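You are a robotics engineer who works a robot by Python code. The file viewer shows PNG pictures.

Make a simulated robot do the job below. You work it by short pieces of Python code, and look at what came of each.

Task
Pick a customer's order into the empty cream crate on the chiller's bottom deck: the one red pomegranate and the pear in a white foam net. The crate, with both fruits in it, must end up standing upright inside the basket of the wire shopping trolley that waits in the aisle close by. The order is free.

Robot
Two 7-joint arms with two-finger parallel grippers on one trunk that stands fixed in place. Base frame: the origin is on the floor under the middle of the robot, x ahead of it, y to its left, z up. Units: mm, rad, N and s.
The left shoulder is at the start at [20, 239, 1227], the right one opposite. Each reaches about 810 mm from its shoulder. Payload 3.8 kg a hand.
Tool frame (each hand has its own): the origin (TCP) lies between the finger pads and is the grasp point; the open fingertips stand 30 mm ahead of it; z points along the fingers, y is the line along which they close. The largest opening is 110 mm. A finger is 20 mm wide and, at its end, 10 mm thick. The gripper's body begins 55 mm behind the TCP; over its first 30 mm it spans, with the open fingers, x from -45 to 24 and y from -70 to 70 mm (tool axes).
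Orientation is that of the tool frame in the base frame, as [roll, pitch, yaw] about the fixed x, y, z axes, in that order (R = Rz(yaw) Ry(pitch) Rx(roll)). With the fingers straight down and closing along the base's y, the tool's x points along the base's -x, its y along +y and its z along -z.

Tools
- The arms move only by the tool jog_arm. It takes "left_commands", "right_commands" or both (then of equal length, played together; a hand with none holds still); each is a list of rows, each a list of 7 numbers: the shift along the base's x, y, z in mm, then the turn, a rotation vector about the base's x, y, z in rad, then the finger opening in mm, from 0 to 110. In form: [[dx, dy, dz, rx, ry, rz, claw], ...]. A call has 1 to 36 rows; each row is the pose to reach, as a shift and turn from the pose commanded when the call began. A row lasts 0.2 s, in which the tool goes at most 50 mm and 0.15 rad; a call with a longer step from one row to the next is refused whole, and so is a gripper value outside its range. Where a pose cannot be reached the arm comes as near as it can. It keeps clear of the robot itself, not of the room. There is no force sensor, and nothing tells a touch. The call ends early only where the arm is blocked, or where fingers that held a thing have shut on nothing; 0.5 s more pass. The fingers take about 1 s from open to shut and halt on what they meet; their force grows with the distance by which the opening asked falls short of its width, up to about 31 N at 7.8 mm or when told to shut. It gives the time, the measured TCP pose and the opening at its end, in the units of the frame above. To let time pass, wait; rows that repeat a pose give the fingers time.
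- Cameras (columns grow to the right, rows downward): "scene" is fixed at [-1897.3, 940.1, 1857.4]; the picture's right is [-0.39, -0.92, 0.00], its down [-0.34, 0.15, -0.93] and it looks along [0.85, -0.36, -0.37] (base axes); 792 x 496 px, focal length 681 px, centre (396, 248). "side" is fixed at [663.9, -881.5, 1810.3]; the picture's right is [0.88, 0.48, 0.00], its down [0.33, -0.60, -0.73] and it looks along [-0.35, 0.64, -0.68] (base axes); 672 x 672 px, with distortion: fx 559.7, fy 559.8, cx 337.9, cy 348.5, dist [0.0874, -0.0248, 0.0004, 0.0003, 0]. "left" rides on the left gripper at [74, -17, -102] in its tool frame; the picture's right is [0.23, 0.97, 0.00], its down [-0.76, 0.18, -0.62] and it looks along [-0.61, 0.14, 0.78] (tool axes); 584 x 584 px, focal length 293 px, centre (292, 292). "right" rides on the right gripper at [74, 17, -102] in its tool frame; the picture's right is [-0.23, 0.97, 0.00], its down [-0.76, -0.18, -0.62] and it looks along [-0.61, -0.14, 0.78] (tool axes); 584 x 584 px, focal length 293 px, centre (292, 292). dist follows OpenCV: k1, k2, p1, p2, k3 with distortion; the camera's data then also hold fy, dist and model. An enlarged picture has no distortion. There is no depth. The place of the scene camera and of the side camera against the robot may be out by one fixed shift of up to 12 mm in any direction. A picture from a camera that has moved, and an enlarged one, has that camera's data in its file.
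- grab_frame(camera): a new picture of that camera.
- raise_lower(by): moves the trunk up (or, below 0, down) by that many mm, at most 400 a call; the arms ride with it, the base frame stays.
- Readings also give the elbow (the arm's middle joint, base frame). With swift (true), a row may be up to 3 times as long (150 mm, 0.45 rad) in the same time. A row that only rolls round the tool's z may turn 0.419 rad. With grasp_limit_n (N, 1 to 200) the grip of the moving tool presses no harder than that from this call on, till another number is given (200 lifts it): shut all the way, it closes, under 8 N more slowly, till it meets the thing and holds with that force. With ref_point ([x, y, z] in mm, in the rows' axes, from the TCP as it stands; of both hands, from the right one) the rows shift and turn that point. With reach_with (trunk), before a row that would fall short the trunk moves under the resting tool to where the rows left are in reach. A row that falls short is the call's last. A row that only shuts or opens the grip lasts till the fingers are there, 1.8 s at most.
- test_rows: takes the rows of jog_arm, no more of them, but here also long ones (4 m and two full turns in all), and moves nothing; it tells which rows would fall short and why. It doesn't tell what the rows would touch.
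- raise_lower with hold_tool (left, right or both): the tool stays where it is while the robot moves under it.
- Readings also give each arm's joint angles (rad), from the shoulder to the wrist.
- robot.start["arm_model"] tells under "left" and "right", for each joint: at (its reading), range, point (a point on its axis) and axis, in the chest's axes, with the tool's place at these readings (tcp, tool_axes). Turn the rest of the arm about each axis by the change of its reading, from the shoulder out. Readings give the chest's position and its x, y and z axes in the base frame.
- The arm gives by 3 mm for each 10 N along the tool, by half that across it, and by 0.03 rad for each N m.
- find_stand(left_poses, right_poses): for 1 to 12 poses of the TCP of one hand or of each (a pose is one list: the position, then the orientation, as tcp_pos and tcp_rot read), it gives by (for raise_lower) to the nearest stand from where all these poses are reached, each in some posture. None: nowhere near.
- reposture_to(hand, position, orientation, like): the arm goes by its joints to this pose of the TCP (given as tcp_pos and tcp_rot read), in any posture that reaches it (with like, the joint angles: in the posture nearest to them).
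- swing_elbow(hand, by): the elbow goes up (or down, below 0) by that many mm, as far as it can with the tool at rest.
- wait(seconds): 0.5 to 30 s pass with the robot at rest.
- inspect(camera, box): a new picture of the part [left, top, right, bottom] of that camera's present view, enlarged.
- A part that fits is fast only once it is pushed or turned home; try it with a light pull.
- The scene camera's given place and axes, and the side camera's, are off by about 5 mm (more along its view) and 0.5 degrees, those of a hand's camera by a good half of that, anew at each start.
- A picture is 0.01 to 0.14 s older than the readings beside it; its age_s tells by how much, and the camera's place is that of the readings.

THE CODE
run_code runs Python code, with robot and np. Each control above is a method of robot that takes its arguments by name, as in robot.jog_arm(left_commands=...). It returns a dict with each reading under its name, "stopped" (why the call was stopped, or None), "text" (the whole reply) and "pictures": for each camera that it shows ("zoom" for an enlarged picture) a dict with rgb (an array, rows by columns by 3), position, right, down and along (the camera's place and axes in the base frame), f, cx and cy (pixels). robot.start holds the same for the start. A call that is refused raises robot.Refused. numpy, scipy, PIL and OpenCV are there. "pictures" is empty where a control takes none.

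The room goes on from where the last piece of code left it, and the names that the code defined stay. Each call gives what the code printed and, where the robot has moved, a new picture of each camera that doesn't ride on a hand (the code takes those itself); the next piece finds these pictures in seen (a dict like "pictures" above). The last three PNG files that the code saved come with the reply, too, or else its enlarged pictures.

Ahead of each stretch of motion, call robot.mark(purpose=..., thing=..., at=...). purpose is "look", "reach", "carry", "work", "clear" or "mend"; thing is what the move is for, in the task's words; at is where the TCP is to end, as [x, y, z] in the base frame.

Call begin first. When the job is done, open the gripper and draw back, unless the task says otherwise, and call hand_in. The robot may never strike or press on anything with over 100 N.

Request:
begin()

```text
The code runs in /workdir/runs/start0.
clock: 0.0
left_tcp_pos: [279.0, 397.5, 1272.5]
left_tcp_rot: [3.14, 0.0, -3.14]
left_width: 109.9
left_joint angles: [0.225, 2.101, 0.215, 2.004, 2.243, -1.724, 0.485]
left_elbow: [11.7, 514.5, 1393.6]
right_tcp_pos: [464.7, 1.6, 1298.2]
right_tcp_rot: [3.141, 0.0, -3.141]
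right_width: 109.7
right_joint angles: [1.957, 0.035, -1.29, 1.028, -1.368, 2.011, -2.049]
right_elbow: [315.1, -223.6, 1356.1]
trunk travel left (down, up): [-324.0, 246.0]
chest position: [0.8, -0.1, 1227.2]
chest axes: [[1.0, 0.0, 0.0], [0.0, 1.0, 0.0], [0.0, 0.0, 1.0]]
at 0 s; pictures: scene, side
```

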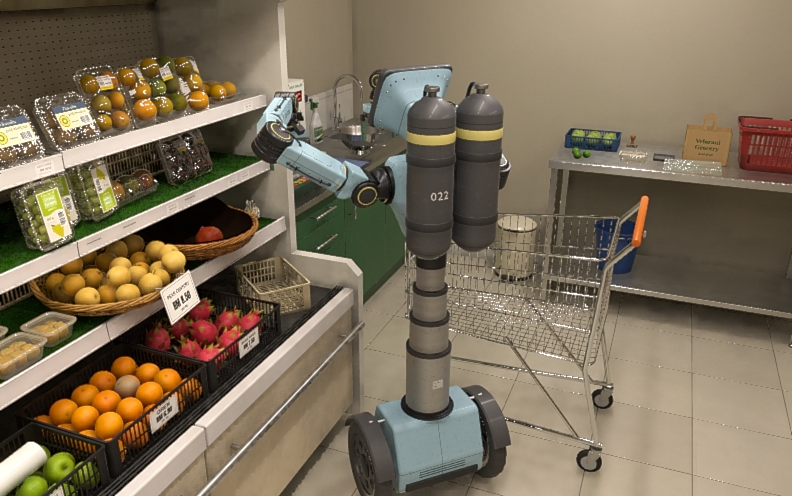

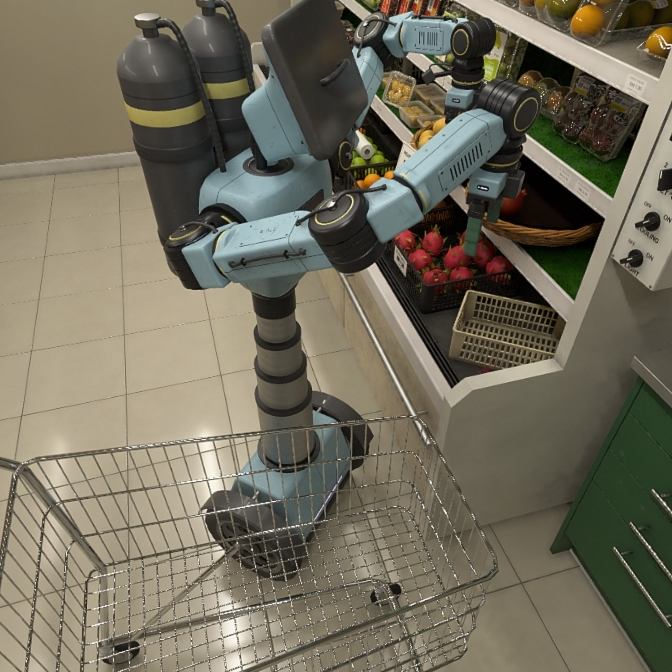

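```python
import numpy as np, json
from PIL import Image
print(robot.start.keys())
print(robot.start['text'])
print(json.dumps(robot.start['arm_model'],default=lambda o:o.tolist()))
def save(p,name):
    Image.fromarray(np.asarray(p['rgb']).astype(np.uint8)).save(name)
L=robot.grab_frame(camera='left'); R=robot.grab_frame(camera='right')
print(L['text'])
for k,p in list(L['pictures'].items())+list(R['pictures'].items()):
    print(k,{a:b for a,b in p.items() if a!='rgb'})
    save(p,k+'0.png')
```

```text
dict_keys(['stopped', 'text', 'clock', 'left_tcp_pos', 'left_tcp_rot', 'left_width', 'left_joint angles', 'left_elbow', 'right_tcp_pos', 'right_tcp_rot', 'right_width', 'right_joint angles', 'right_elbow', 'trunk travel left (down, up)', 'chest position', 'chest axes', 'pictures', 'arm_model'])
clock: 0.0
left_tcp_pos: [279.0, 397.5, 1272.5]
left_tcp_rot: [3.14, 0.0, -3.14]
left_width: 109.9
left_joint angles: [0.225, 2.101, 0.215, 2.004, 2.243, -1.724, 0.485]
left_elbow: [11.7, 514.5, 1393.6]
right_tcp_pos: [464.7, 1.6, 1298.2]
right_tcp_rot: [3.141, 0.0, -3.141]
right_width: 109.7
right_joint angles: [1.957, 0.035, -1.29, 1.028, -1.368, 2.011, -2.049]
right_elbow: [315.1, -223.6, 1356.1]
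trunk travel left (down, up): [-324.0, 246.0]
chest position: [0.8, -0.1, 1227.2]
chest axes: [[1.0, 0.0, 0.0], [0.0, 1.0, 0.0], [0.0, 0.0, 1.0]]
{"left": {"at": [0.22532, 2.10173, 0.21485, 2.00381, 2.24188, -1.72491, 0.4845], "range": [[-1.15192, 2.96706], [-0.40143, 2.56563], [-2.56563, 2.56563], [0.03491, 2.51327], [-2.86234, 2.86234], [-2.00713, 2.00713], [-3.00197, 3.00197]], "point": [[20.0, 169.8, 0.0], [20.0, 238.8, 0.0], [9.1, 322.2, 47.7], [10.5, 513.6, 170.9], [102.0, 491.7, 203.7], [279.0, 398.6, 234.8], [279.1, 398.6, 179.8]], "axis": [[0.0, -1.0, 0.0], [0.9747, 0.0, 0.2234], [0.1131, -0.8624, -0.4935], [0.396, 0.4947, -0.7736], [-0.8746, 0.4599, -0.1537], [-0.4653, -0.8851, -0.0003], [-0.0003, -0.0002, 1.0]], "slides": [false, false, false, false, false, false, false], "tcp": [279.1, 398.6, 44.8], "tool_axes": [[-1.0, -0.0004, -0.0003], [-0.0004, 1.0, 0.0002], [0.0003, 0.0002, -1.0]]}, "right": {"at": [1.95599, 0.03526, -1.28927, 1.02748, -1.36886, 2.00992, -2.04902], "range": [[-1.15192, 2.96706], [-0.40143, 2.56563], [-2.56563, 2.56563], [0.03491, 2.51327], [-2.86234, 2.86234], [-2.00713, 2.00713], [-3.00197, 3.00197]], "point": [[20.0, -169.8, 0.0], [20.0, -238.8, 0.0], [109.6, -242.2, 36.3], [316.4, -221.8, 129.0], [380.7, -160.8, 174.9], [464.9, 1.8, 261.0], [464.9, 1.8, 206.0]], "axis": [[0.0, -1.0, 0.0], [0.3757, 0.0, -0.9267], [0.9262, -0.0352, 0.3754], [-0.37, -0.2776, 0.8866], [0.4164, 0.8036, 0.4253], [-0.8878, 0.4602, -0.0002], [0.0002, 0.0001, -1.0]], "slides": [false, false, false, false, false, false, false], "tcp": [465.0, 1.8, 71.0], "tool_axes": [[-1.0, 0.0, -0.0002], [0.0, 1.0, 0.0001], [0.0002, 0.0001, -1.0]]}}
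taken
left {'position': array([ 206.4,  381.6, 1374.6]), 'right': array([-0.2271,  0.9738,  0.001 ]), 'down': array([0.7613, 0.177 , 0.6238]), 'along': array([ 0.6073,  0.1424, -0.7816]), 'f': 293.3, 'cx': 292.0, 'cy': 292.0, 'age_s': 0.034}
right {'position': array([ 391.8,   20.6, 1402.2]), 'right': array([ 2.282e-01,  9.736e-01, -1.000e-04]), 'down': array([ 0.7614, -0.1785,  0.6233]), 'along': array([ 0.6069, -0.1423, -0.7819]), 'f': 293.3, 'cx': 292.0, 'cy': 292.0, 'age_s': 0.045}
at 0 s; pictures: left0.png, right0.png
```

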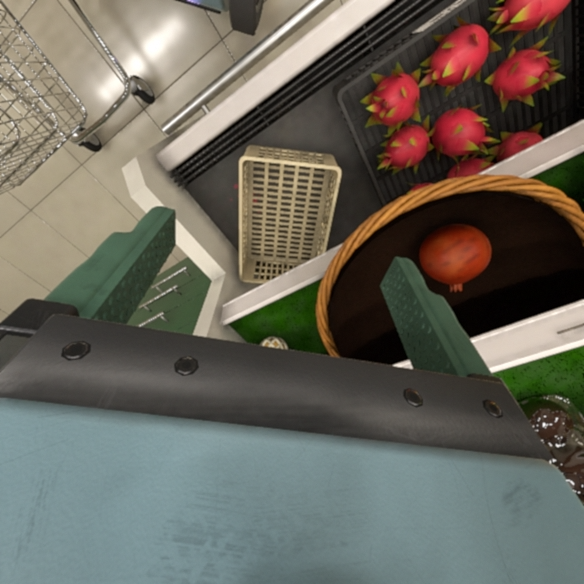

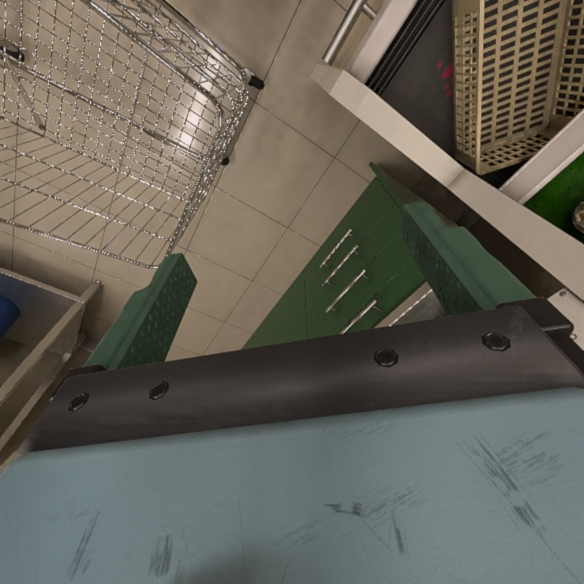

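```python
def zoom(cam,box,name):
    r=robot.inspect(camera=cam,box=box)
    p=r['pictures']['zoom']
    save(p,name)
    print(name,p['rgb'].shape,{a:b for a,b in p.items() if a!='rgb'})
    return p
Z1=zoom('scene',[0,180,260,440],'z1.png')
Z2=zoom('scene',[160,180,370,390],'z2.png')
Z3=zoom('scene',[0,20,300,280],'z3.png')
for k,p in robot.start['pictures'].items(): print(k,{a:b for a,b in p.items() if a!='rgb'})
```

```text
z1.png (496, 792, 3) {'position': array([-1897.3,   940.1,  1857.4]), 'right': array([-0.3909, -0.9204,  0.    ]), 'down': array([-0.3441,  0.1461, -0.9275]), 'along': array([ 0.8537, -0.3625, -0.3739]), 'f': 1299.9, 'cx': 755.4, 'cy': 129.7, 'age_s': 0.053}
z2.png (496, 792, 3) {'position': array([-1897.3,   940.1,  1857.4]), 'right': array([-0.3909, -0.9204,  0.    ]), 'down': array([-0.3441,  0.1461, -0.9275]), 'along': array([ 0.8537, -0.3625, -0.3739]), 'f': 1609.3, 'cx': 705.4, 'cy': 160.6, 'age_s': 0.053}
z3.png (496, 792, 3) {'position': array([-1897.3,   940.1,  1857.4]), 'right': array([-0.3909, -0.9204,  0.    ]), 'down': array([-0.3441,  0.1461, -0.9275]), 'along': array([ 0.8537, -0.3625, -0.3739]), 'f': 1299.9, 'cx': 755.4, 'cy': 435.0, 'age_s': 0.053}
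scene {'position': array([-1897.3,   940.1,  1857.4]), 'right': array([-0.3909, -0.9204,  0.    ]), 'down': array([-0.3441,  0.1461, -0.9275]), 'along': array([ 0.8537, -0.3625, -0.3739]), 'f': 681.4, 'cx': 396.0, 'cy': 248.0, 'age_s': 0.053}
right {'position': array([ 391.8,   20.6, 1402.2]), 'right': array([ 2.282e-01,  9.736e-01, -1.000e-04]), 'down': array([ 0.7614, -0.1785,  0.6233]), 'along': array([ 0.6069, -0.1423, -0.7819]), 'f': 293.3, 'cx': 292.0, 'cy': 292.0, 'age_s': 0.045}
left {'position': array([ 206.4,  381.6, 1374.6]), 'right': array([-0.2271,  0.9738,  0.001 ]), 'down': array([0.7613, 0.177 , 0.6238]), 'along': array([ 0.6073,  0.1424, -0.7816]), 'f': 293.3, 'cx': 292.0, 'cy': 292.0, 'age_s': 0.034}
side {'position': array([ 663.9, -881.5, 1810.3]), 'right': array([0.8786, 0.4776, 0.    ]), 'down': array([ 0.3251, -0.5981, -0.7325]), 'along': array([-0.3498,  0.6436, -0.6808]), 'f': 559.7, 'cx': 337.9, 'cy': 348.5, 'fy': 559.8, 'dist': array([ 0.0874, -0.0248,  0.0004,  0.0003,  0.    ]), 'model': 'radial', 'age_s': 0.055}
at 0 s; pictures: z1.png, z2.png, z3.png
```

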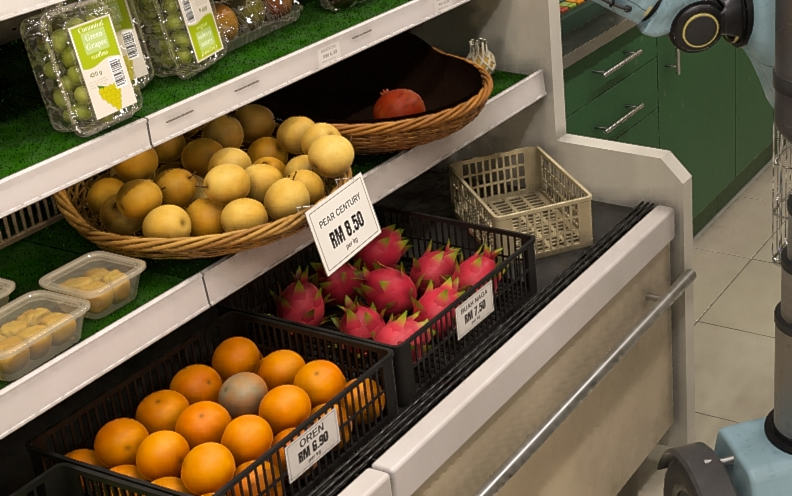

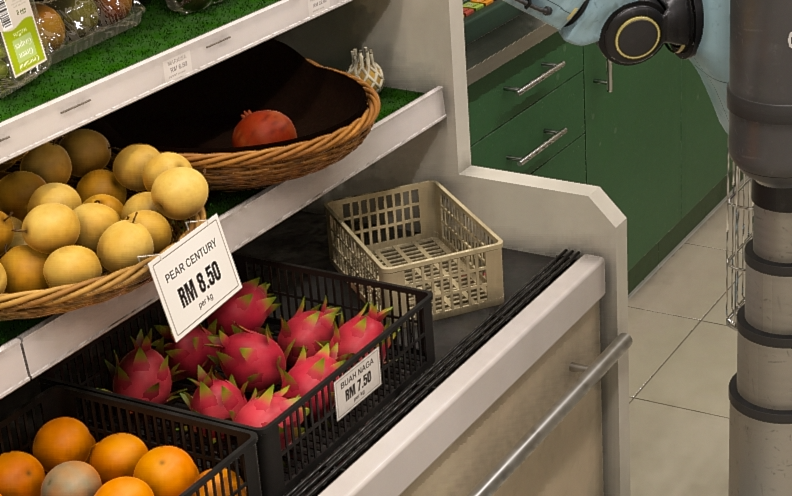

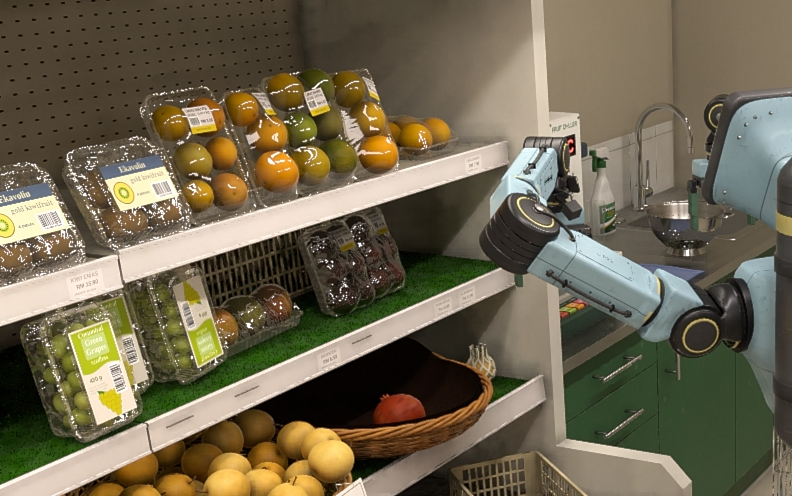

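```python
Z4=zoom('scene',[185,180,317,263],'z4.png')
Z5=zoom('side',[420,150,672,402],'z5.png')
Z6=zoom('left',[200,130,420,360],'z6.png')
```

```text
z4.png (496, 792, 3) {'position': array([-1897.3,   940.1,  1857.4]), 'right': array([-0.3909, -0.9204,  0.    ]), 'down': array([-0.3441,  0.1461, -0.9275]), 'along': array([ 0.8537, -0.3625, -0.3739]), 'f': 4071.8, 'cx': 1262.5, 'cy': 406.4, 'age_s': 0.053}
z5.png (672, 672, 3) {'position': array([ 663.9, -881.5, 1810.3]), 'right': array([0.8786, 0.4776, 0.    ]), 'down': array([ 0.3251, -0.5981, -0.7325]), 'along': array([-0.3498,  0.6436, -0.6808]), 'f': 1507.6, 'cx': -211.0, 'cy': 528.2, 'age_s': 0.055}
z6.png (584, 584, 3) {'position': array([ 206.4,  381.6, 1374.6]), 'right': array([-0.2271,  0.9738,  0.001 ]), 'down': array([0.7613, 0.177 , 0.6238]), 'along': array([ 0.6073,  0.1424, -0.7816]), 'f': 744.6, 'cx': 246.3, 'cy': 411.3, 'age_s': 0.034}
at 0 s; pictures: z4.png, z5.png, z6.png
```

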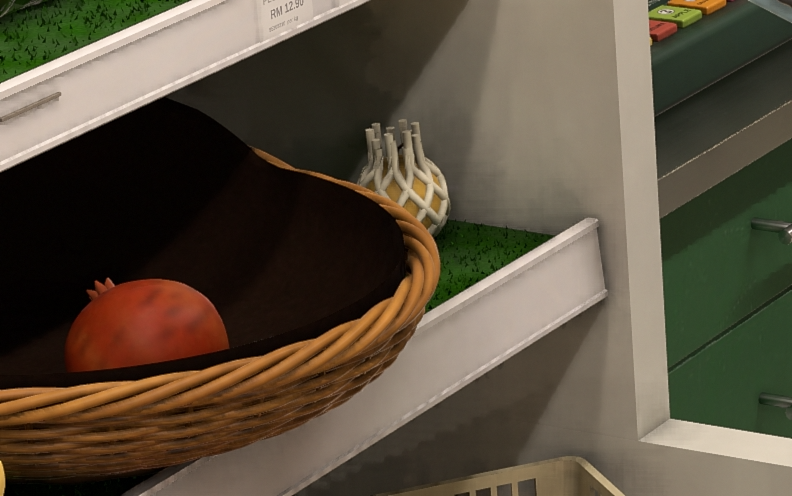

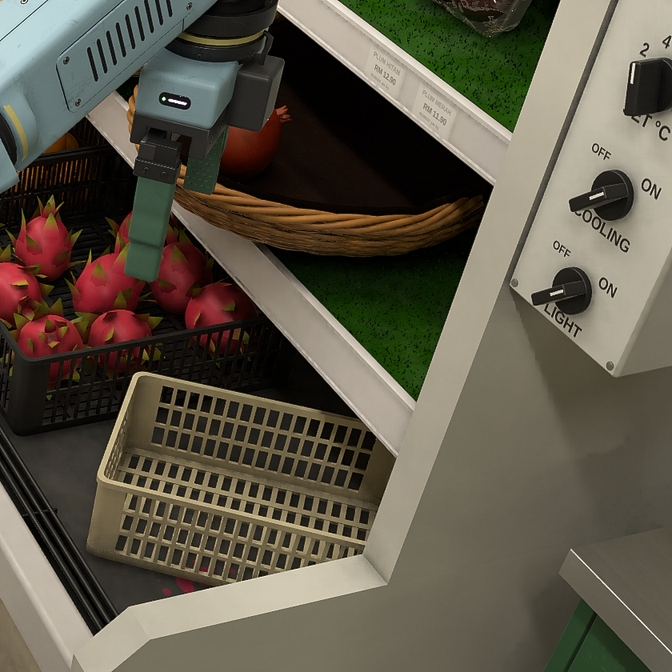

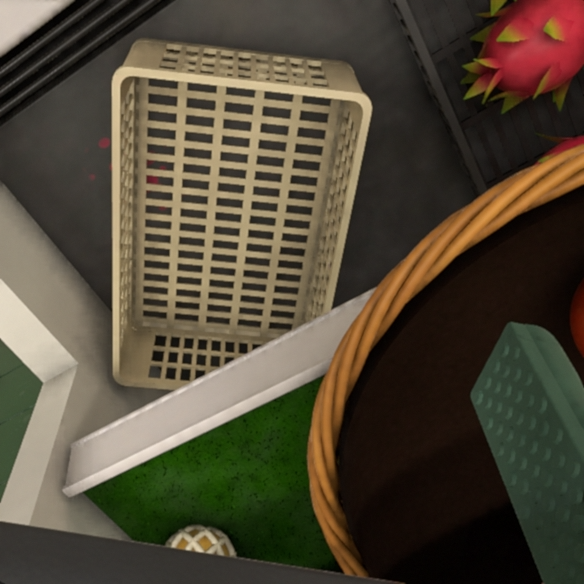

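```python
import cv2
from scipy.spatial.transform import Rotation as Rot
np.set_printoptions(precision=3,suppress=True,linewidth=160)
def ray(p,u,v):
    if 'dist' in p and p['dist'] is not None:
        K=np.array([[p['f'],0,p['cx']],[0,p.get('fy',p['f']),p['cy']],[0,0,1]])
        x,y=cv2.undistortPoints(np.array([[[u,v]]],float),K,np.array(p['dist']))[0,0]
    else:
        x=(u-p['cx'])/p['f']; y=(v-p['cy'])/p['f']
    d=np.array(p['along'])+x*np.array(p['right'])+y*np.array(p['down'])
    return np.array(p['position'],float),d/np.linalg.norm(d)
def tri(*obs):
    A=np.zeros((3,3));b=np.zeros(3);rs=[]
    for p,u,v in obs:
        o,d=ray(p,u,v);M=np.eye(3)-np.outer(d,d);A+=M;b+=M@o;rs.append((o,M))
    X=np.linalg.solve(A,b)
    return X,[round(float(np.linalg.norm(M@(X-o))),1) for o,M in rs]
def proj(p,X):
    X=np.atleast_2d(np.array(X,float))-np.array(p['position'])
    z=X@np.array(p['along']);x=X@np.array(p['right'])/z;y=X@np.array(p['down'])/z
    if 'dist' in p and p['dist'] is not None:
        k1,k2,p1,p2,k3=p['dist'];r2=x*x+y*y;s=1+k1*r2+k2*r2*r2
        x,y=x*s+2*p1*x*y+p2*(r2+2*x*x),y*s+p1*(r2+2*y*y)+2*p2*x*y
    return np.stack([x*p['f']+p['cx'],y*p.get('fy',p['f'])+p['cy']],1)
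def onz(p,u,v,z):
    o,d=ray(p,u,v);return o+d*(z-o[2])/d[2]
S0=robot.start['pictures']
L0=L['pictures']['left'];R0=R['pictures']['right']
print('pom',tri((Z4,147,350),(L0,455,254),(Z5,240,135)))
print('shelf1 end top',tri((Z4,596,220),(Z6,66,493)))
print('shelf1 end bot',tri((Z4,605,295),(Z6,70,444)))
print('crate near-left',tri((Z2,383,267),(Z5,137,373),(Z6,370,96)))
print('crate near-right',tri((Z2,502,242),(Z5,97,480),(Z6,114,70)))
print('crate far-right',tri((Z2,436,181),(Z6,114,383)))
Z7=zoom('right',[364,0,584,260],'z7.png')
Z8=zoom('scene',[222,240,330,320],'z8.png')
Z9=zoom('side',[440,270,580,410],'z9.png')
```

```text
pom (array([ 377.854,  672.943, 1002.109]), [4.8, 6.5, 2.7])
shelf1 end top (array([649.818, 340.639, 951.997]), [3.1, 3.1])
shelf1 end bot (array([646.992, 336.014, 898.563]), [5.5, 5.5])
crate near-left (array([353.077, 517.447, 774.783]), [7.2, 2.9, 6.2])
crate near-right (array([377.71 , 321.647, 773.083]), [5.6, 2.4, 4.2])
crate far-right (array([668.854, 357.067, 774.491]), [3.5, 3.5])
z7.png (584, 584, 3) {'position': array([ 391.8,   20.6, 1402.2]), 'right': array([ 0.228,  0.974, -0.   ]), 'down': array([ 0.761, -0.178,  0.623]), 'along': array([ 0.607, -0.142, -0.782]), 'f': 658.7, 'cx': -71.9, 'cy': 655.9, 'age_s': 0.045}
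z8.png (496, 792, 3) {'position': array([-1897.3,   940.1,  1857.4]), 'right': array([-0.391, -0.92 ,  0.   ]), 'down': array([-0.344,  0.146, -0.927]), 'along': array([ 0.854, -0.362, -0.374]), 'f': 4224.5, 'cx': 1140.0, 'cy': 49.6, 'age_s': 0.053}
z9.png (672, 672, 3) {'position': array([ 663.9, -881.5, 1810.3]), 'right': array([0.879, 0.478, 0.   ]), 'down': array([ 0.325, -0.598, -0.733]), 'along': array([-0.35 ,  0.644, -0.681]), 'f': 2697.5, 'cx': -483.5, 'cy': 376.6, 'age_s': 0.055}
at 0 s; pictures: z7.png, z8.png, z9.png
```

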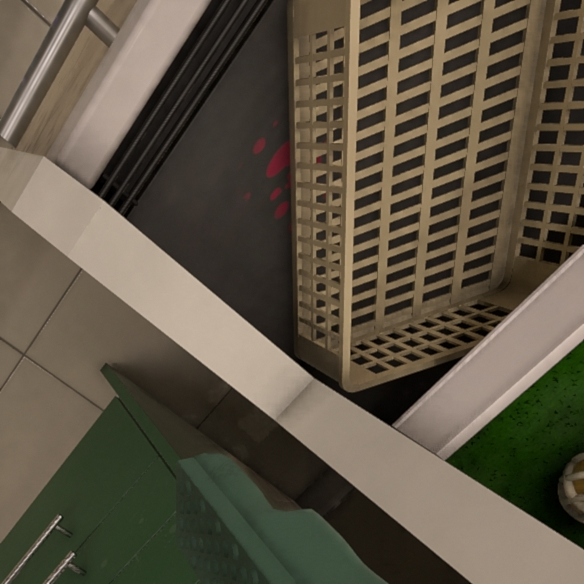

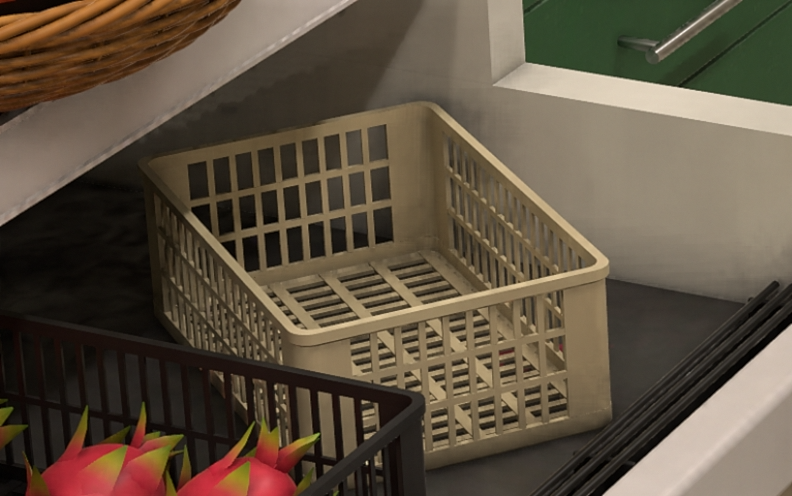

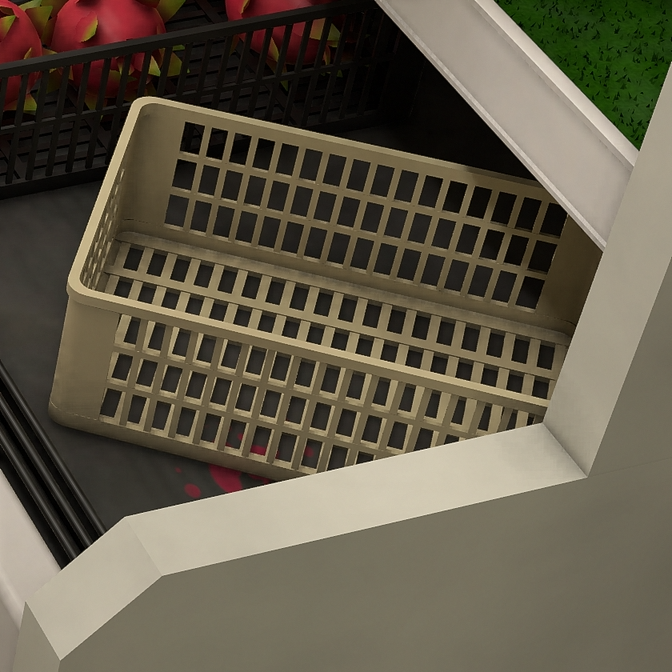

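```python
print('side panel inner corner',tri((Z8,494,84),(Z9,544,423),(Z7,314,378),(Z6,77,364)))
print('side panel outer corner',tri((Z8,524,64),(Z9,587,477),(Z7,279,419),(Z6,43,382)))
print('crate far-right',tri((Z8,430,102),(Z7,346,391),(Z6,115,384)))
for nm,p,uv,z in [('s1',Z1,(203,273),952),('s1',Z1,(0,392),952),('s1',Z1,(541,71),952),('s1',Z5,(413,402),952),('s1',Z5,(270,252),952),('s1',Z6,(320,378),952),('s1',Z7,(583,334),952),('s1',Z7,(444,457),952)]:
    print(nm,onz(p,*uv,z))
Z10=zoom('side',[0,380,292,672],'z10.png')
Z11=zoom('side',[250,380,542,672],'z11.png')
Z12=zoom('scene',[390,180,670,400],'z12.png')
```

```text
side panel inner corner (array([645.068, 319.732, 787.822]), [5.9, 4.8, 6.5, 3.4])
side panel outer corner (array([675.375, 290.788, 786.802]), [5.9, 4.4, 5.0, 5.0])
crate far-right (array([666.54 , 357.316, 774.86 ]), [5.9, 4.9, 2.7])
s1 [ -30.238 1025.165  952.   ]
s1 [-265.116 1265.826  952.   ]
s1 [648.907 347.555 952.   ]
s1 [645.391 353.47  952.   ]
s1 [461.272 540.441 952.   ]
s1 [493.968 502.141 952.   ]
s1 [583.089 398.839 952.   ]
s1 [649.671 333.42  952.   ]
z10.png (672, 672, 3) {'position': array([ 663.9, -881.5, 1810.3]), 'right': array([0.879, 0.478, 0.   ]), 'down': array([ 0.325, -0.598, -0.733]), 'along': array([-0.35 ,  0.644, -0.681]), 'f': 1321.9, 'cx': 777.3, 'cy': -72.3, 'age_s': 0.055}
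z11.png (672, 672, 3) {'position': array([ 663.9, -881.5, 1810.3]), 'right': array([0.879, 0.478, 0.   ]), 'down': array([ 0.325, -0.598, -0.733]), 'along': array([-0.35 ,  0.644, -0.681]), 'f': 1299.4, 'cx': 203.6, 'cy': -65.9, 'age_s': 0.055}
z12.png (496, 792, 3) {'position': array([-1897.3,   940.1,  1857.4]), 'right': array([-0.391, -0.92 ,  0.   ]), 'down': array([-0.344,  0.146, -0.927]), 'along': array([ 0.854, -0.362, -0.374]), 'f': 1536.2, 'cx': 93.9, 'cy': 153.3, 'age_s': 0.053}
at 0 s; pictures: z10.png, z11.png, z12.png
```

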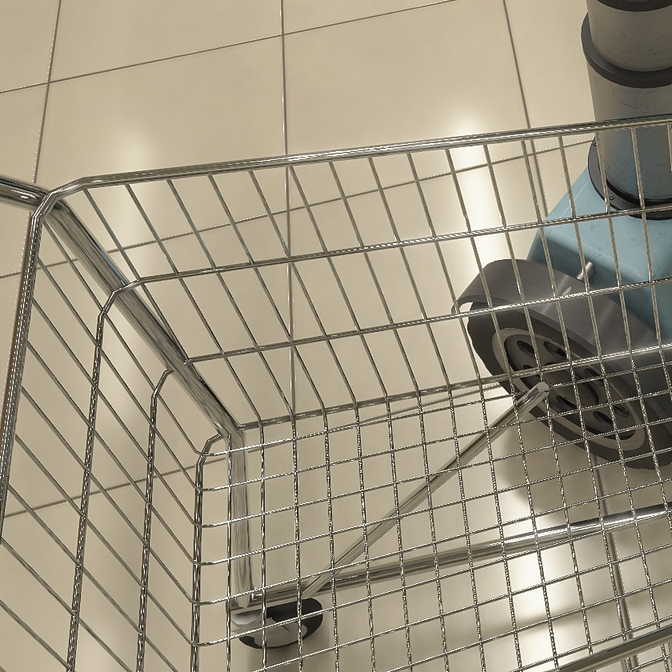

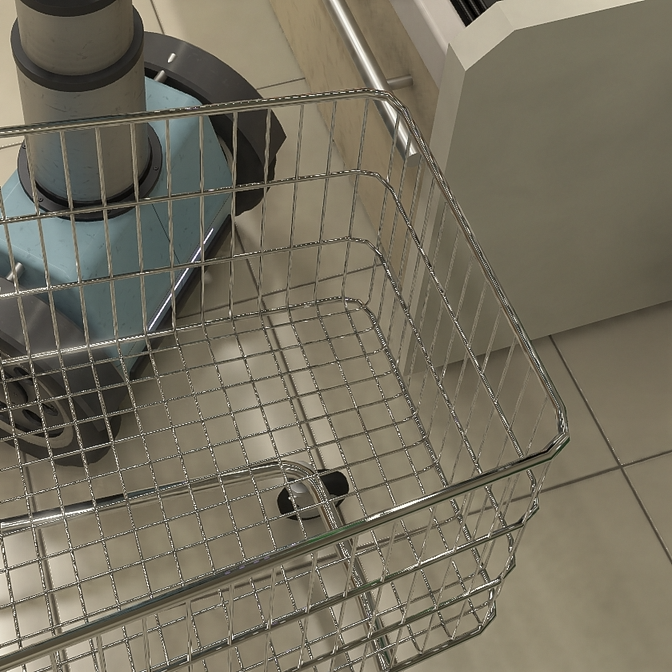

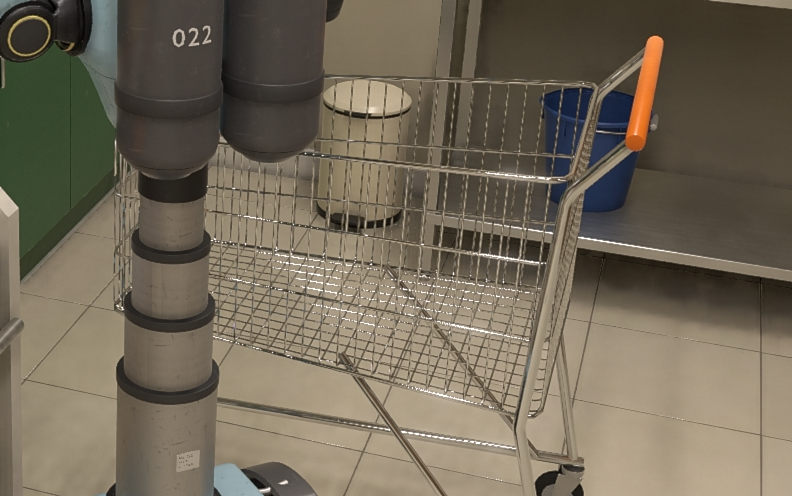

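```python
Z13=zoom('right',[0,0,290,290],'z13.png')
Z14=zoom('left',[0,0,200,200],'z14.png')
print('strut top near',tri((Z10,545,388),(Z12,343,357)))
print('rim rear near corner',tri((Z10,55,193),(Z12,572,178)))
print('floor rear near corner',tri((Z10,222,435),(Z12,520,415)))
```

```text
z13.png (584, 584, 3) {'position': array([ 391.8,   20.6, 1402.2]), 'right': array([ 0.228,  0.974, -0.   ]), 'down': array([ 0.761, -0.178,  0.623]), 'along': array([ 0.607, -0.142, -0.782]), 'f': 590.6, 'cx': 588.0, 'cy': 588.0, 'age_s': 0.045}
z14.png (584, 584, 3) {'position': array([ 206.4,  381.6, 1374.6]), 'right': array([-0.227,  0.974,  0.001]), 'down': array([0.761, 0.177, 0.624]), 'along': array([ 0.607,  0.142, -0.782]), 'f': 856.3, 'cx': 852.6, 'cy': 852.6, 'age_s': 0.034}
strut top near (array([ 120.862, -393.881,  510.944]), [0.3, 0.3])
rim rear near corner (array([-156.422, -603.893,  925.857]), [4.2, 4.2])
floor rear near corner (array([-142.773, -584.327,  496.335]), [7.3, 7.3])
at 0 s; pictures: z13.png, z14.png
```

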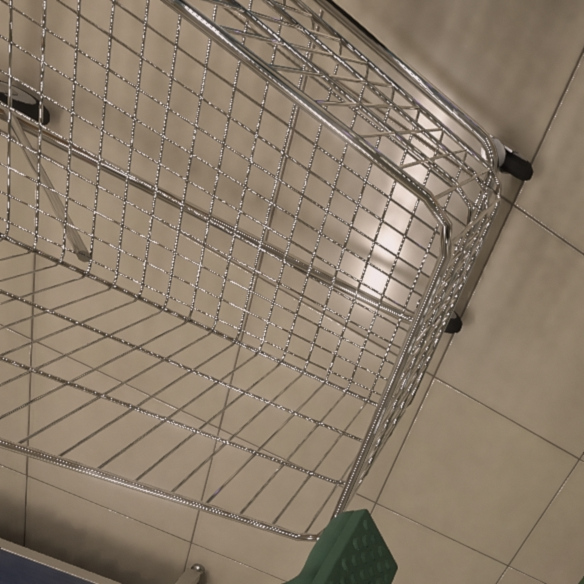

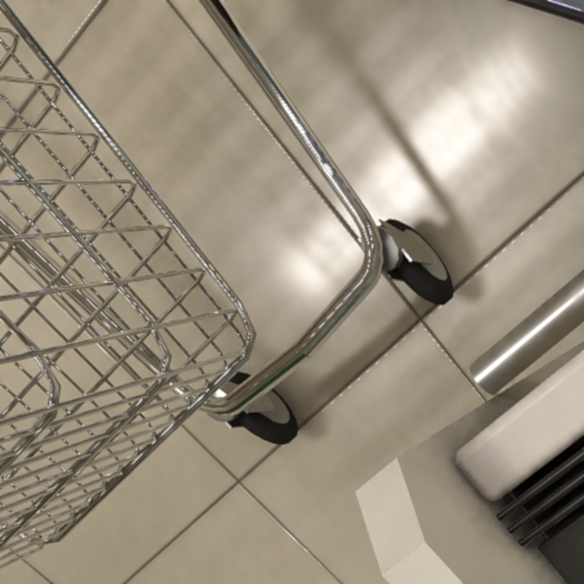

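```python
print('rim front near corner',tri((Z11,388,98),(Z13,443,217)))
print('rim front far corner',tri((Z11,562,440),(Z13,322,535)))
print('floor front near corner',tri((Z11,360,303),(Z13,497,188),(Z14,250,335)))
print('floor front far corner',tri((Z11,490,620),(Z13,388,404)))
print('strut top far',tri((Z13,85,256),(Z12,390,270)))
print('rim rear far',onz(Z12,597,86,926), 'floor rear far',onz(Z12,560,292,500))
print('shelf2 end top',tri((Z3,514,268),(Z5,512,135)))
Z15=zoom('scene',[200,80,332,230],'z15.png')
Z16=zoom('side',[480,40,672,330],'z16.png')
Z17=zoom('left',[384,180,584,500],'z17.png')
```

```text
rim front near corner (array([ 431.506, -101.938,  860.355]), [6.4, 6.4])
rim front far corner (array([ 679.635, -347.1  ,  855.651]), [3.5, 3.5])
floor front near corner (array([ 436.994, -104.758,  507.731]), [4.9, 4.1, 1.1])
floor front far corner (array([ 671.447, -357.678,  508.149]), [12.1, 12.1])
strut top far (array([ 379.923, -662.027,  512.829]), [1.4, 1.4])
rim rear far [ 172.935 -933.305  926.   ] floor rear far [ 190.902 -924.281  500.   ]
shelf2 end top (array([ 645.293,  392.344, 1196.506]), [6.9, 6.9])
z15.png (496, 792, 3) {'position': array([-1897.3,   940.1,  1857.4]), 'right': array([-0.391, -0.92 ,  0.   ]), 'down': array([-0.344,  0.146, -0.927]), 'along': array([ 0.854, -0.362, -0.374]), 'f': 2253.1, 'cx': 825.9, 'cy': 555.5, 'age_s': 0.053}
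z16.png (672, 672, 3) {'position': array([ 663.9, -881.5, 1810.3]), 'right': array([0.879, 0.478, 0.   ]), 'down': array([ 0.325, -0.598, -0.733]), 'along': array([-0.35 ,  0.644, -0.681]), 'f': 1332.6, 'cx': -137.3, 'cy': 714.9, 'age_s': 0.055}
z17.png (584, 584, 3) {'position': array([ 206.4,  381.6, 1374.6]), 'right': array([-0.227,  0.974,  0.001]), 'down': array([0.761, 0.177, 0.624]), 'along': array([ 0.607,  0.142, -0.782]), 'f': 535.2, 'cx': 51.1, 'cy': 204.4, 'age_s': 0.034}
at 0 s; pictures: z15.png, z16.png, z17.png
```

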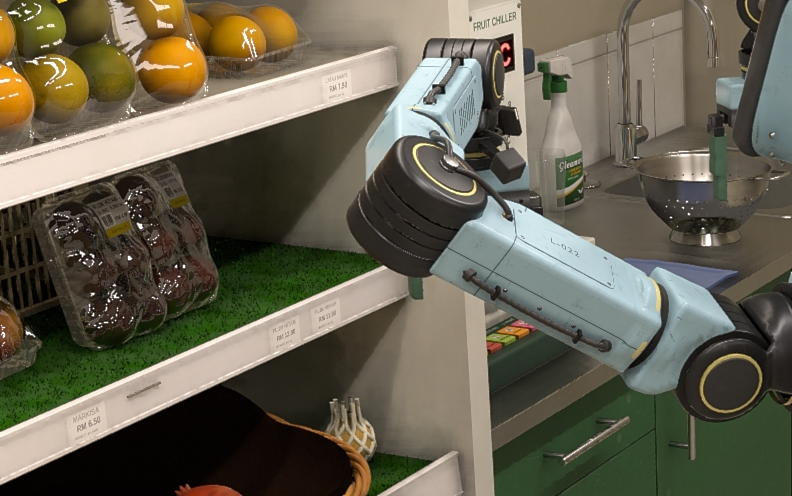

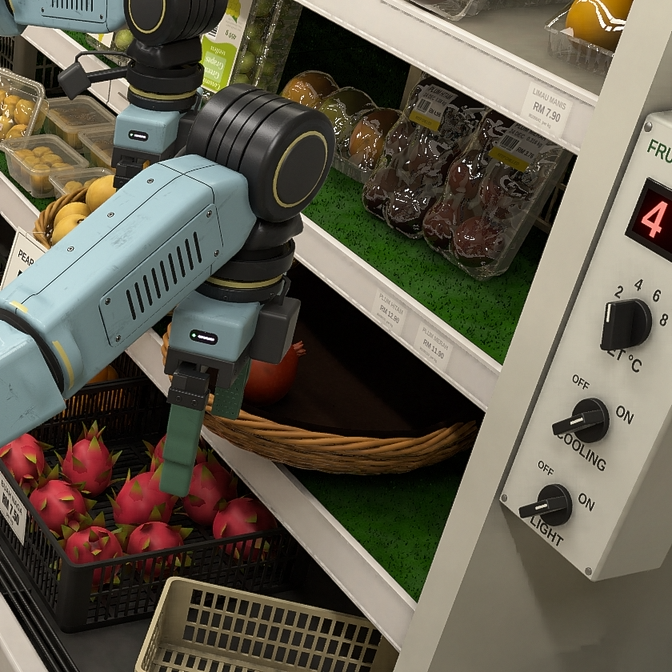

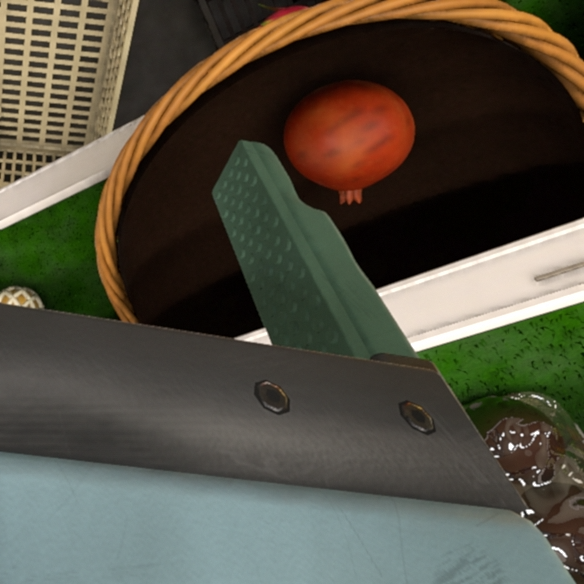

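```python
from scipy.optimize import least_squares
camof={}
for n,c in dict(Z1='scene',Z2='scene',Z3='scene',Z4='scene',Z5='side',Z6='left',Z7='right',Z8='scene',Z9='side',Z10='side',Z11='side',Z12='scene',Z13='right',Z14='left',Z15='scene',Z16='side',Z17='left',L0='left',R0='right').items():
    globals()[n]['cam']=c
for k in S0: S0[k]['cam']=k
Z18=zoom('side',[425,340,537,452],'z18.png');Z18['cam']='side'
Z19=zoom('left',[100,110,220,230],'z19.png');Z19['cam']='left'
Z20=zoom('scene',[280,245,412,335],'z20.png');Z20['cam']='scene'
```

```text
z18.png (672, 672, 3) {'position': array([ 663.9, -881.5, 1810.3]), 'right': array([0.879, 0.478, 0.   ]), 'down': array([ 0.325, -0.598, -0.733]), 'along': array([-0.35 ,  0.644, -0.681]), 'f': 3375.4, 'cx': -519.4, 'cy': 51.2, 'age_s': 0.055}
z19.png (584, 584, 3) {'position': array([ 206.4,  381.6, 1374.6]), 'right': array([-0.227,  0.974,  0.001]), 'down': array([0.761, 0.177, 0.624]), 'along': array([ 0.607,  0.142, -0.782]), 'f': 1427.2, 'cx': 934.4, 'cy': 885.7, 'age_s': 0.034}
z20.png (496, 792, 3) {'position': array([-1897.3,   940.1,  1857.4]), 'right': array([-0.391, -0.92 ,  0.   ]), 'down': array([-0.344,  0.146, -0.927]), 'along': array([ 0.854, -0.362, -0.374]), 'f': 3755.1, 'cx': 671.6, 'cy': 16.5, 'age_s': 0.053}
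at 0 s; pictures: z18.png, z19.png, z20.png
```

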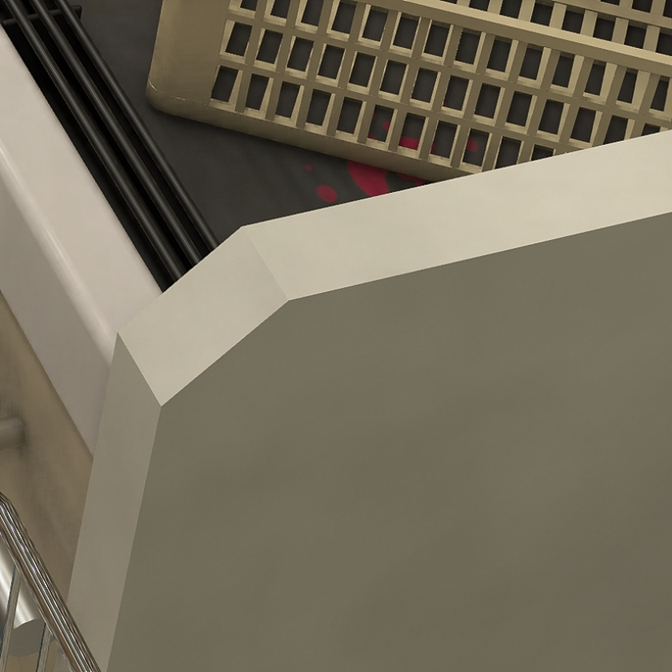

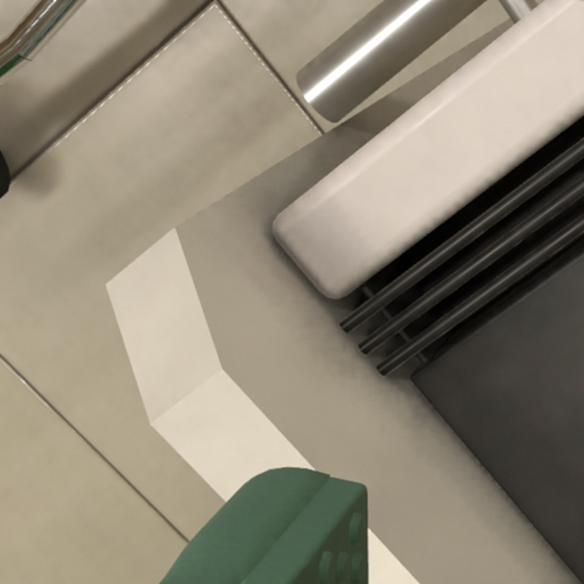

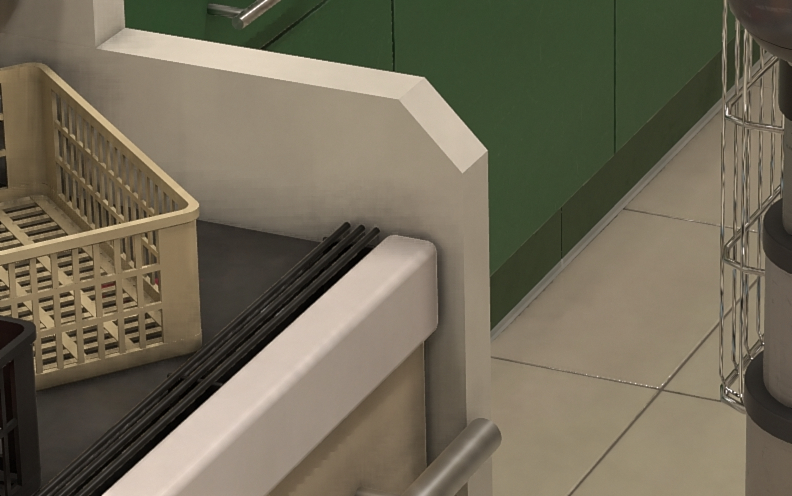

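```python
Z21=zoom('side',[430,155,542,267],'z21.png');Z21['cam']='side'
Z22=zoom('scene',[260,85,392,178],'z22.png');Z22['cam']='scene'
Z23=zoom('right',[290,10,420,140],'z23.png');Z23['cam']='right'
```

```text
z21.png (672, 672, 3) {'position': array([ 663.9, -881.5, 1810.3]), 'right': array([0.879, 0.478, 0.   ]), 'down': array([ 0.325, -0.598, -0.733]), 'along': array([-0.35 ,  0.644, -0.681]), 'f': 3397.6, 'cx': -551.8, 'cy': 1160.7, 'age_s': 0.055}
z22.png (496, 792, 3) {'position': array([-1897.3,   940.1,  1857.4]), 'right': array([-0.391, -0.92 ,  0.   ]), 'down': array([-0.344,  0.146, -0.927]), 'along': array([ 0.854, -0.362, -0.374]), 'f': 3634.0, 'cx': 769.3, 'cy': 869.3, 'age_s': 0.053}
z23.png (584, 584, 3) {'position': array([ 391.8,   20.6, 1402.2]), 'right': array([ 0.228,  0.974, -0.   ]), 'down': array([ 0.761, -0.178,  0.623]), 'along': array([ 0.607, -0.142, -0.782]), 'f': 1317.4, 'cx': 9.0, 'cy': 1266.8, 'age_s': 0.045}
at 0 s; pictures: z21.png, z22.png, z23.png
```

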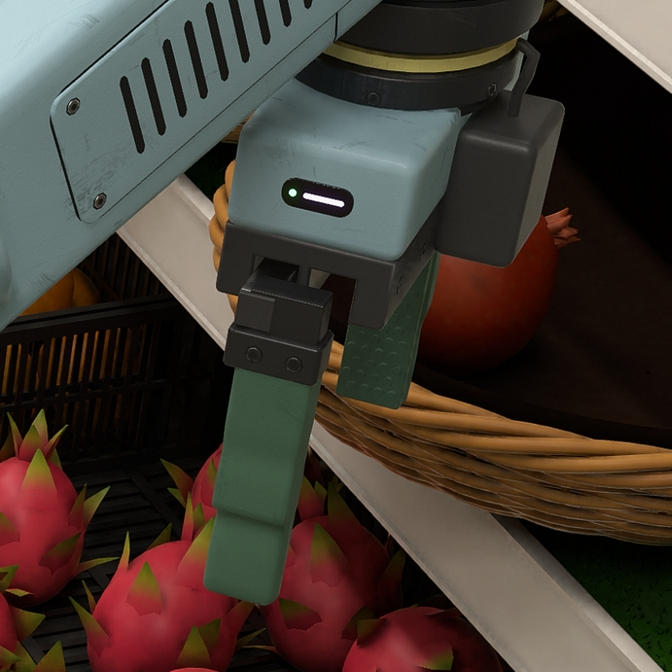

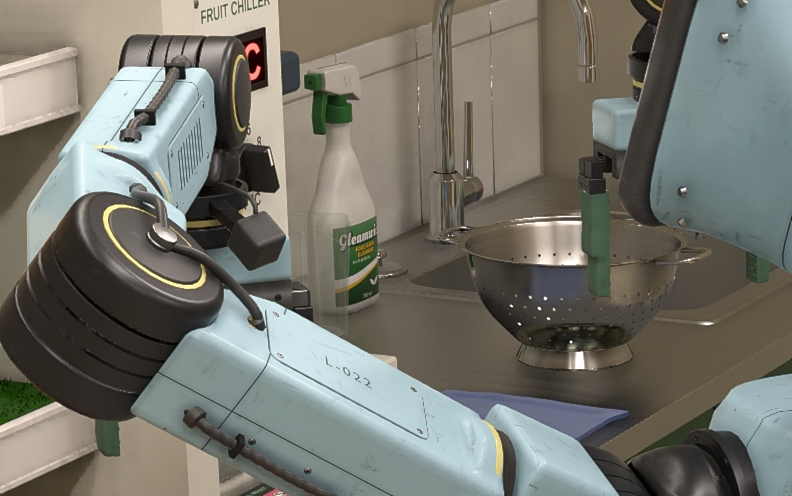

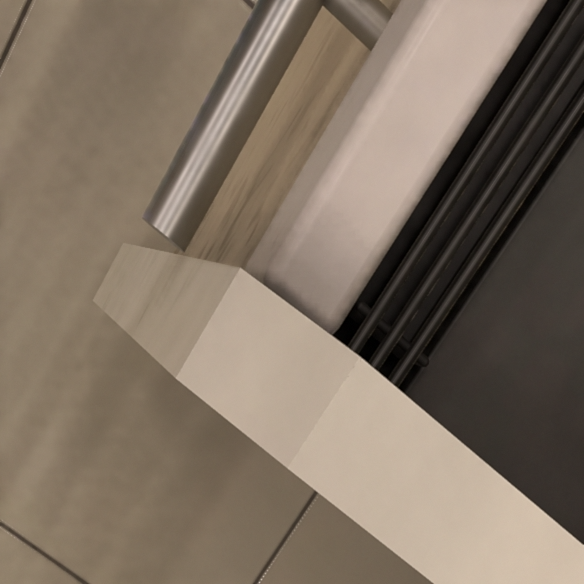

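```python
PTS={
'sp_in':[(Z8,494,84),(Z9,544,423),(Z7,314,378),(Z6,77,364)],
'sp_out':[(Z8,524,64),(Z9,587,477),(Z7,279,419),(Z6,43,382)],
'ch_in_top':[(Z20,399,99),(Z18,243,226),(Z19,222,370),(Z23,359,356)],
'ch_out_top':[(Z20,424,77),(Z18,289,300),(Z19,152,423),(Z23,290,467)],
'ch_in_lo':[(Z20,463,173),(Z18,118,333),(Z19,175,228),(Z23,241,267)],
'ch_out_lo':[(Z20,487,150),(Z18,161,406),(Z19,106,286),(Z23,177,377)],
's1top':[(Z4,597,220),(Z6,66,494),(Z7,444,457)],
's1bot':[(Z4,606,295),(Z6,70,444),(Z7,393,427)],
'crown':[(Z4,100,286),(Z21,567,226),(Z17,350,199)],
'strutN':[(Z10,545,388),(Z12,343,357)],
'strutF':[(Z13,85,256),(Z12,390,270)],
'crFR':[(Z8,430,102),(Z7,346,391),(Z6,116,384)],
}
KNOWN=[((464.7,-63.3,1268.7),Z21,241,598),((464.7,56.5,1268.7),Z21,369,403),((464.7,61.6,1268.2),Z22,599,294),((464.7,-58.4,1268.2),Z22,757,280),((279,457.5,1242.5),Z22,108,454)]
cams=['scene','side','left','right']
def corr(p,dp,dr):
    q=dict(p);Rm=Rot.from_rotvec(dr).as_matrix()
    q['position']=np.array(p['position'])+dp
    for k in('right','down','along'):q[k]=Rm@np.array(p[k])
    return q
def bundle(PTS,KNOWN):
    names=list(PTS)
    x0=np.concatenate([np.zeros(27)]+[tri(*PTS[n])[0] for n in names])
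    def cp(x,p):
        i=cams.index(p['cam']);dp=x[6*i:6*i+3]+(x[24:27] if i<2 else 0)
        return corr(p,dp,x[6*i+3:6*i+6])
    def res(x):
        r=[]
        for i in range(4):
            r+=list(x[6*i:6*i+3]/(4 if i<2 else 2));r+=list(x[6*i+3:6*i+6]/(0.007 if i<2 else 0.004))
        r+=list(x[24:27]/6)
        for j,n in enumerate(names):
            X=x[27+3*j:30+3*j]
            for p,u,v in PTS[n]: r+=list((proj(cp(x,p),X)[0]-[u,v])/1.5)
        for X,p,u,v in KNOWN: r+=list((proj(cp(x,p),X)[0]-[u,v])/3)
        return np.array(r)
    s=least_squares(res,x0,loss='soft_l1')
    print('rms',np.sqrt(np.mean(s.fun[27:]**2)));print(s.x[:24].reshape(4,6),s.x[24:27])
    return s.x,{n:s.x[27+3*j:30+3*j] for j,n in enumerate(names)},s
BX,BP,sol=bundle(PTS,KNOWN)
print(sol.fun[27:].reshape(-1,2).T)
def C(p):
    i=cams.index(p['cam']);return corr(p,BX[6*i:6*i+3]+(BX[24:27] if i<2 else 0),BX[6*i+3:6*i+6])
def T(*obs): return tri(*[(C(p),u,v) for p,u,v in obs])
for n in BP: print(n,BP[n])
d=BP['sp_in']-BP['ch_in_top'];print(np.degrees(np.arctan2(d[1],d[0])))
```

```text
rms 0.5270350783885295
[[ 0.356 -0.651 -1.397 -0.002  0.002 -0.   ]
 [-2.901  0.257 -0.251 -0.001  0.    -0.002]
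 [-1.904  1.015  1.384  0.001  0.006  0.002]
 [-0.034 -0.124 -1.326 -0.     0.    -0.002]] [-6.756 -0.878 -4.368]
[[-0.098 -0.631  0.663  0.016  0.101 -0.048 -0.881  1.429 -0.013 -0.21  -0.348  0.944  0.373  0.206  0.018 -0.329 -0.016  0.274 -0.061 -0.239  0.721  0.631
   0.044  0.056 -2.614 -0.272 -0.799  0.883  0.729  0.081  0.417  0.177  0.417 -0.466 -1.206  0.087  0.128 -0.341  0.178 -0.466 -0.32  -0.27  -0.281 -0.558
  -0.07 ]
 [-0.173  0.449  0.531  0.197 -0.305  0.001 -0.296  0.355 -0.149  0.473 -0.132  0.095  0.577 -0.213  0.743 -0.462  0.443 -0.33  -0.076  0.051  0.209 -0.269
  -0.549  0.185 -0.98  -0.484 -0.442  0.207  0.672 -0.04   0.317 -0.061  0.212  0.165 -0.112 -0.04  -0.097 -0.107  0.404 -1.223 -0.243  0.258  0.209  0.031
  -0.262]]
sp_in [641.631 319.006 781.656]
sp_out [671.839 290.197 780.204]
ch_in_top [464.13  143.318 780.88 ]
ch_out_top [494.831 112.894 780.316]
ch_in_lo [428.714 108.13  730.26 ]
ch_out_lo [459.556  77.315 730.717]
s1top [655.269 338.653 940.464]
s1bot [651.957 332.938 885.624]
crown [ 412.718  688.919 1024.415]
strutN [ 111.459 -395.024  505.816]
strutF [ 377.36  -670.634  502.284]
crFR [667.276 356.992 764.881]
44.705891740700984
at 0 s; pictures: none, as the robot has not moved
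```

```python
th=np.radians(44.7);nD=np.array([np.cos(th),np.sin(th),0]);aA=np.array([-np.sin(th),np.cos(th),0]);ez=np.array([0,0,1.])
RC=np.stack([nD,aA,ez],1)
def ch(X): return np.array(X)@RC
def bs(c): return np.array(c,float)@RC.T
def onpl(p,u,v,nrm,val):
    o,d=ray(C(p),u,v);return o+d*(val-o@nrm)/(d@nrm)
for n in BP: print(n,ch(BP[n]))
AW=-224.6
print('s3 end top/bot',ch(onpl(Z15,395,47,aA,AW)),ch(onpl(Z15,397,87,aA,AW)))
print('s2 end top/bot',ch(onpl(Z3,512,266,aA,AW)),ch(onpl(Z3,514,285,aA,AW)))
print('grass at wall',ch(onpl(Z4,450,221,aA,AW)),ch(onpl(Z4,552,236,aA,AW)))
print('grass2 at wall',ch(onpl(Z15,210,237,aA,AW)),ch(onpl(Z15,365,254,aA,AW)))
print('deck at wall',ch(onpl(Z20,200,220,aA,AW)),ch(onpl(Z20,320,241,aA,AW)))
Z24=zoom('scene',[200,160,290,216],'z24.png');Z24['cam']='scene'
Z25=zoom('side',[530,140,642,252],'z25.png');Z25['cam']='side'
Z26=zoom('left',[235,295,335,395],'z26.png');Z26['cam']='left'
```

```text
sp_in [ 680.458 -224.57   781.656]
sp_out [ 681.666 -266.296  780.204]
ch_in_top [ 430.712 -224.596  780.88 ]
ch_out_top [ 431.135 -267.817  780.316]
ch_in_lo [ 380.788 -224.696  730.26 ]
ch_out_lo [ 381.035 -268.294  730.717]
s1top [ 703.972 -220.198  940.464]
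s1bot [ 697.597 -221.931  885.624]
crown [ 777.942  199.38  1024.415]
strutN [-198.632 -359.183  505.816]
strutF [-203.493 -742.12   502.284]
crFR [ 725.405 -215.608  764.881]
s3 end top/bot [ 753.925 -224.6   1423.053] [ 754.907 -224.6   1377.363]
s2 end top/bot [ 761.833 -224.6   1169.035] [ 760.164 -224.6   1128.837]
grass at wall [ 821.26  -224.6    921.126] [ 740.241 -224.6    921.354]
grass2 at wall [1039.613 -224.6   1173.209] [ 815.777 -224.6   1174.094]
deck at wall [ 600.239 -224.6    653.661] [ 499.337 -224.6    654.689]
z24.png (496, 792, 3) {'position': array([-1897.3,   940.1,  1857.4]), 'right': array([-0.391, -0.92 ,  0.   ]), 'down': array([-0.344,  0.146, -0.927]), 'along': array([ 0.854, -0.362, -0.374]), 'f': 5996.1, 'cx': 1724.8, 'cy': 776.0, 'age_s': 0.053}
z25.png (672, 672, 3) {'position': array([ 663.9, -881.5, 1810.3]), 'right': array([0.879, 0.478, 0.   ]), 'down': array([ 0.325, -0.598, -0.733]), 'along': array([-0.35 ,  0.644, -0.681]), 'f': 3412.6, 'cx': -1142.6, 'cy': 1246.2, 'age_s': 0.055}
z26.png (584, 584, 3) {'position': array([ 206.4,  381.6, 1374.6]), 'right': array([-0.227,  0.974,  0.001]), 'down': array([0.761, 0.177, 0.624]), 'along': array([ 0.607,  0.142, -0.782]), 'f': 1712.7, 'cx': 332.9, 'cy': -17.5, 'age_s': 0.034}
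at 0 s; pictures: z24.png, z25.png, z26.png
```

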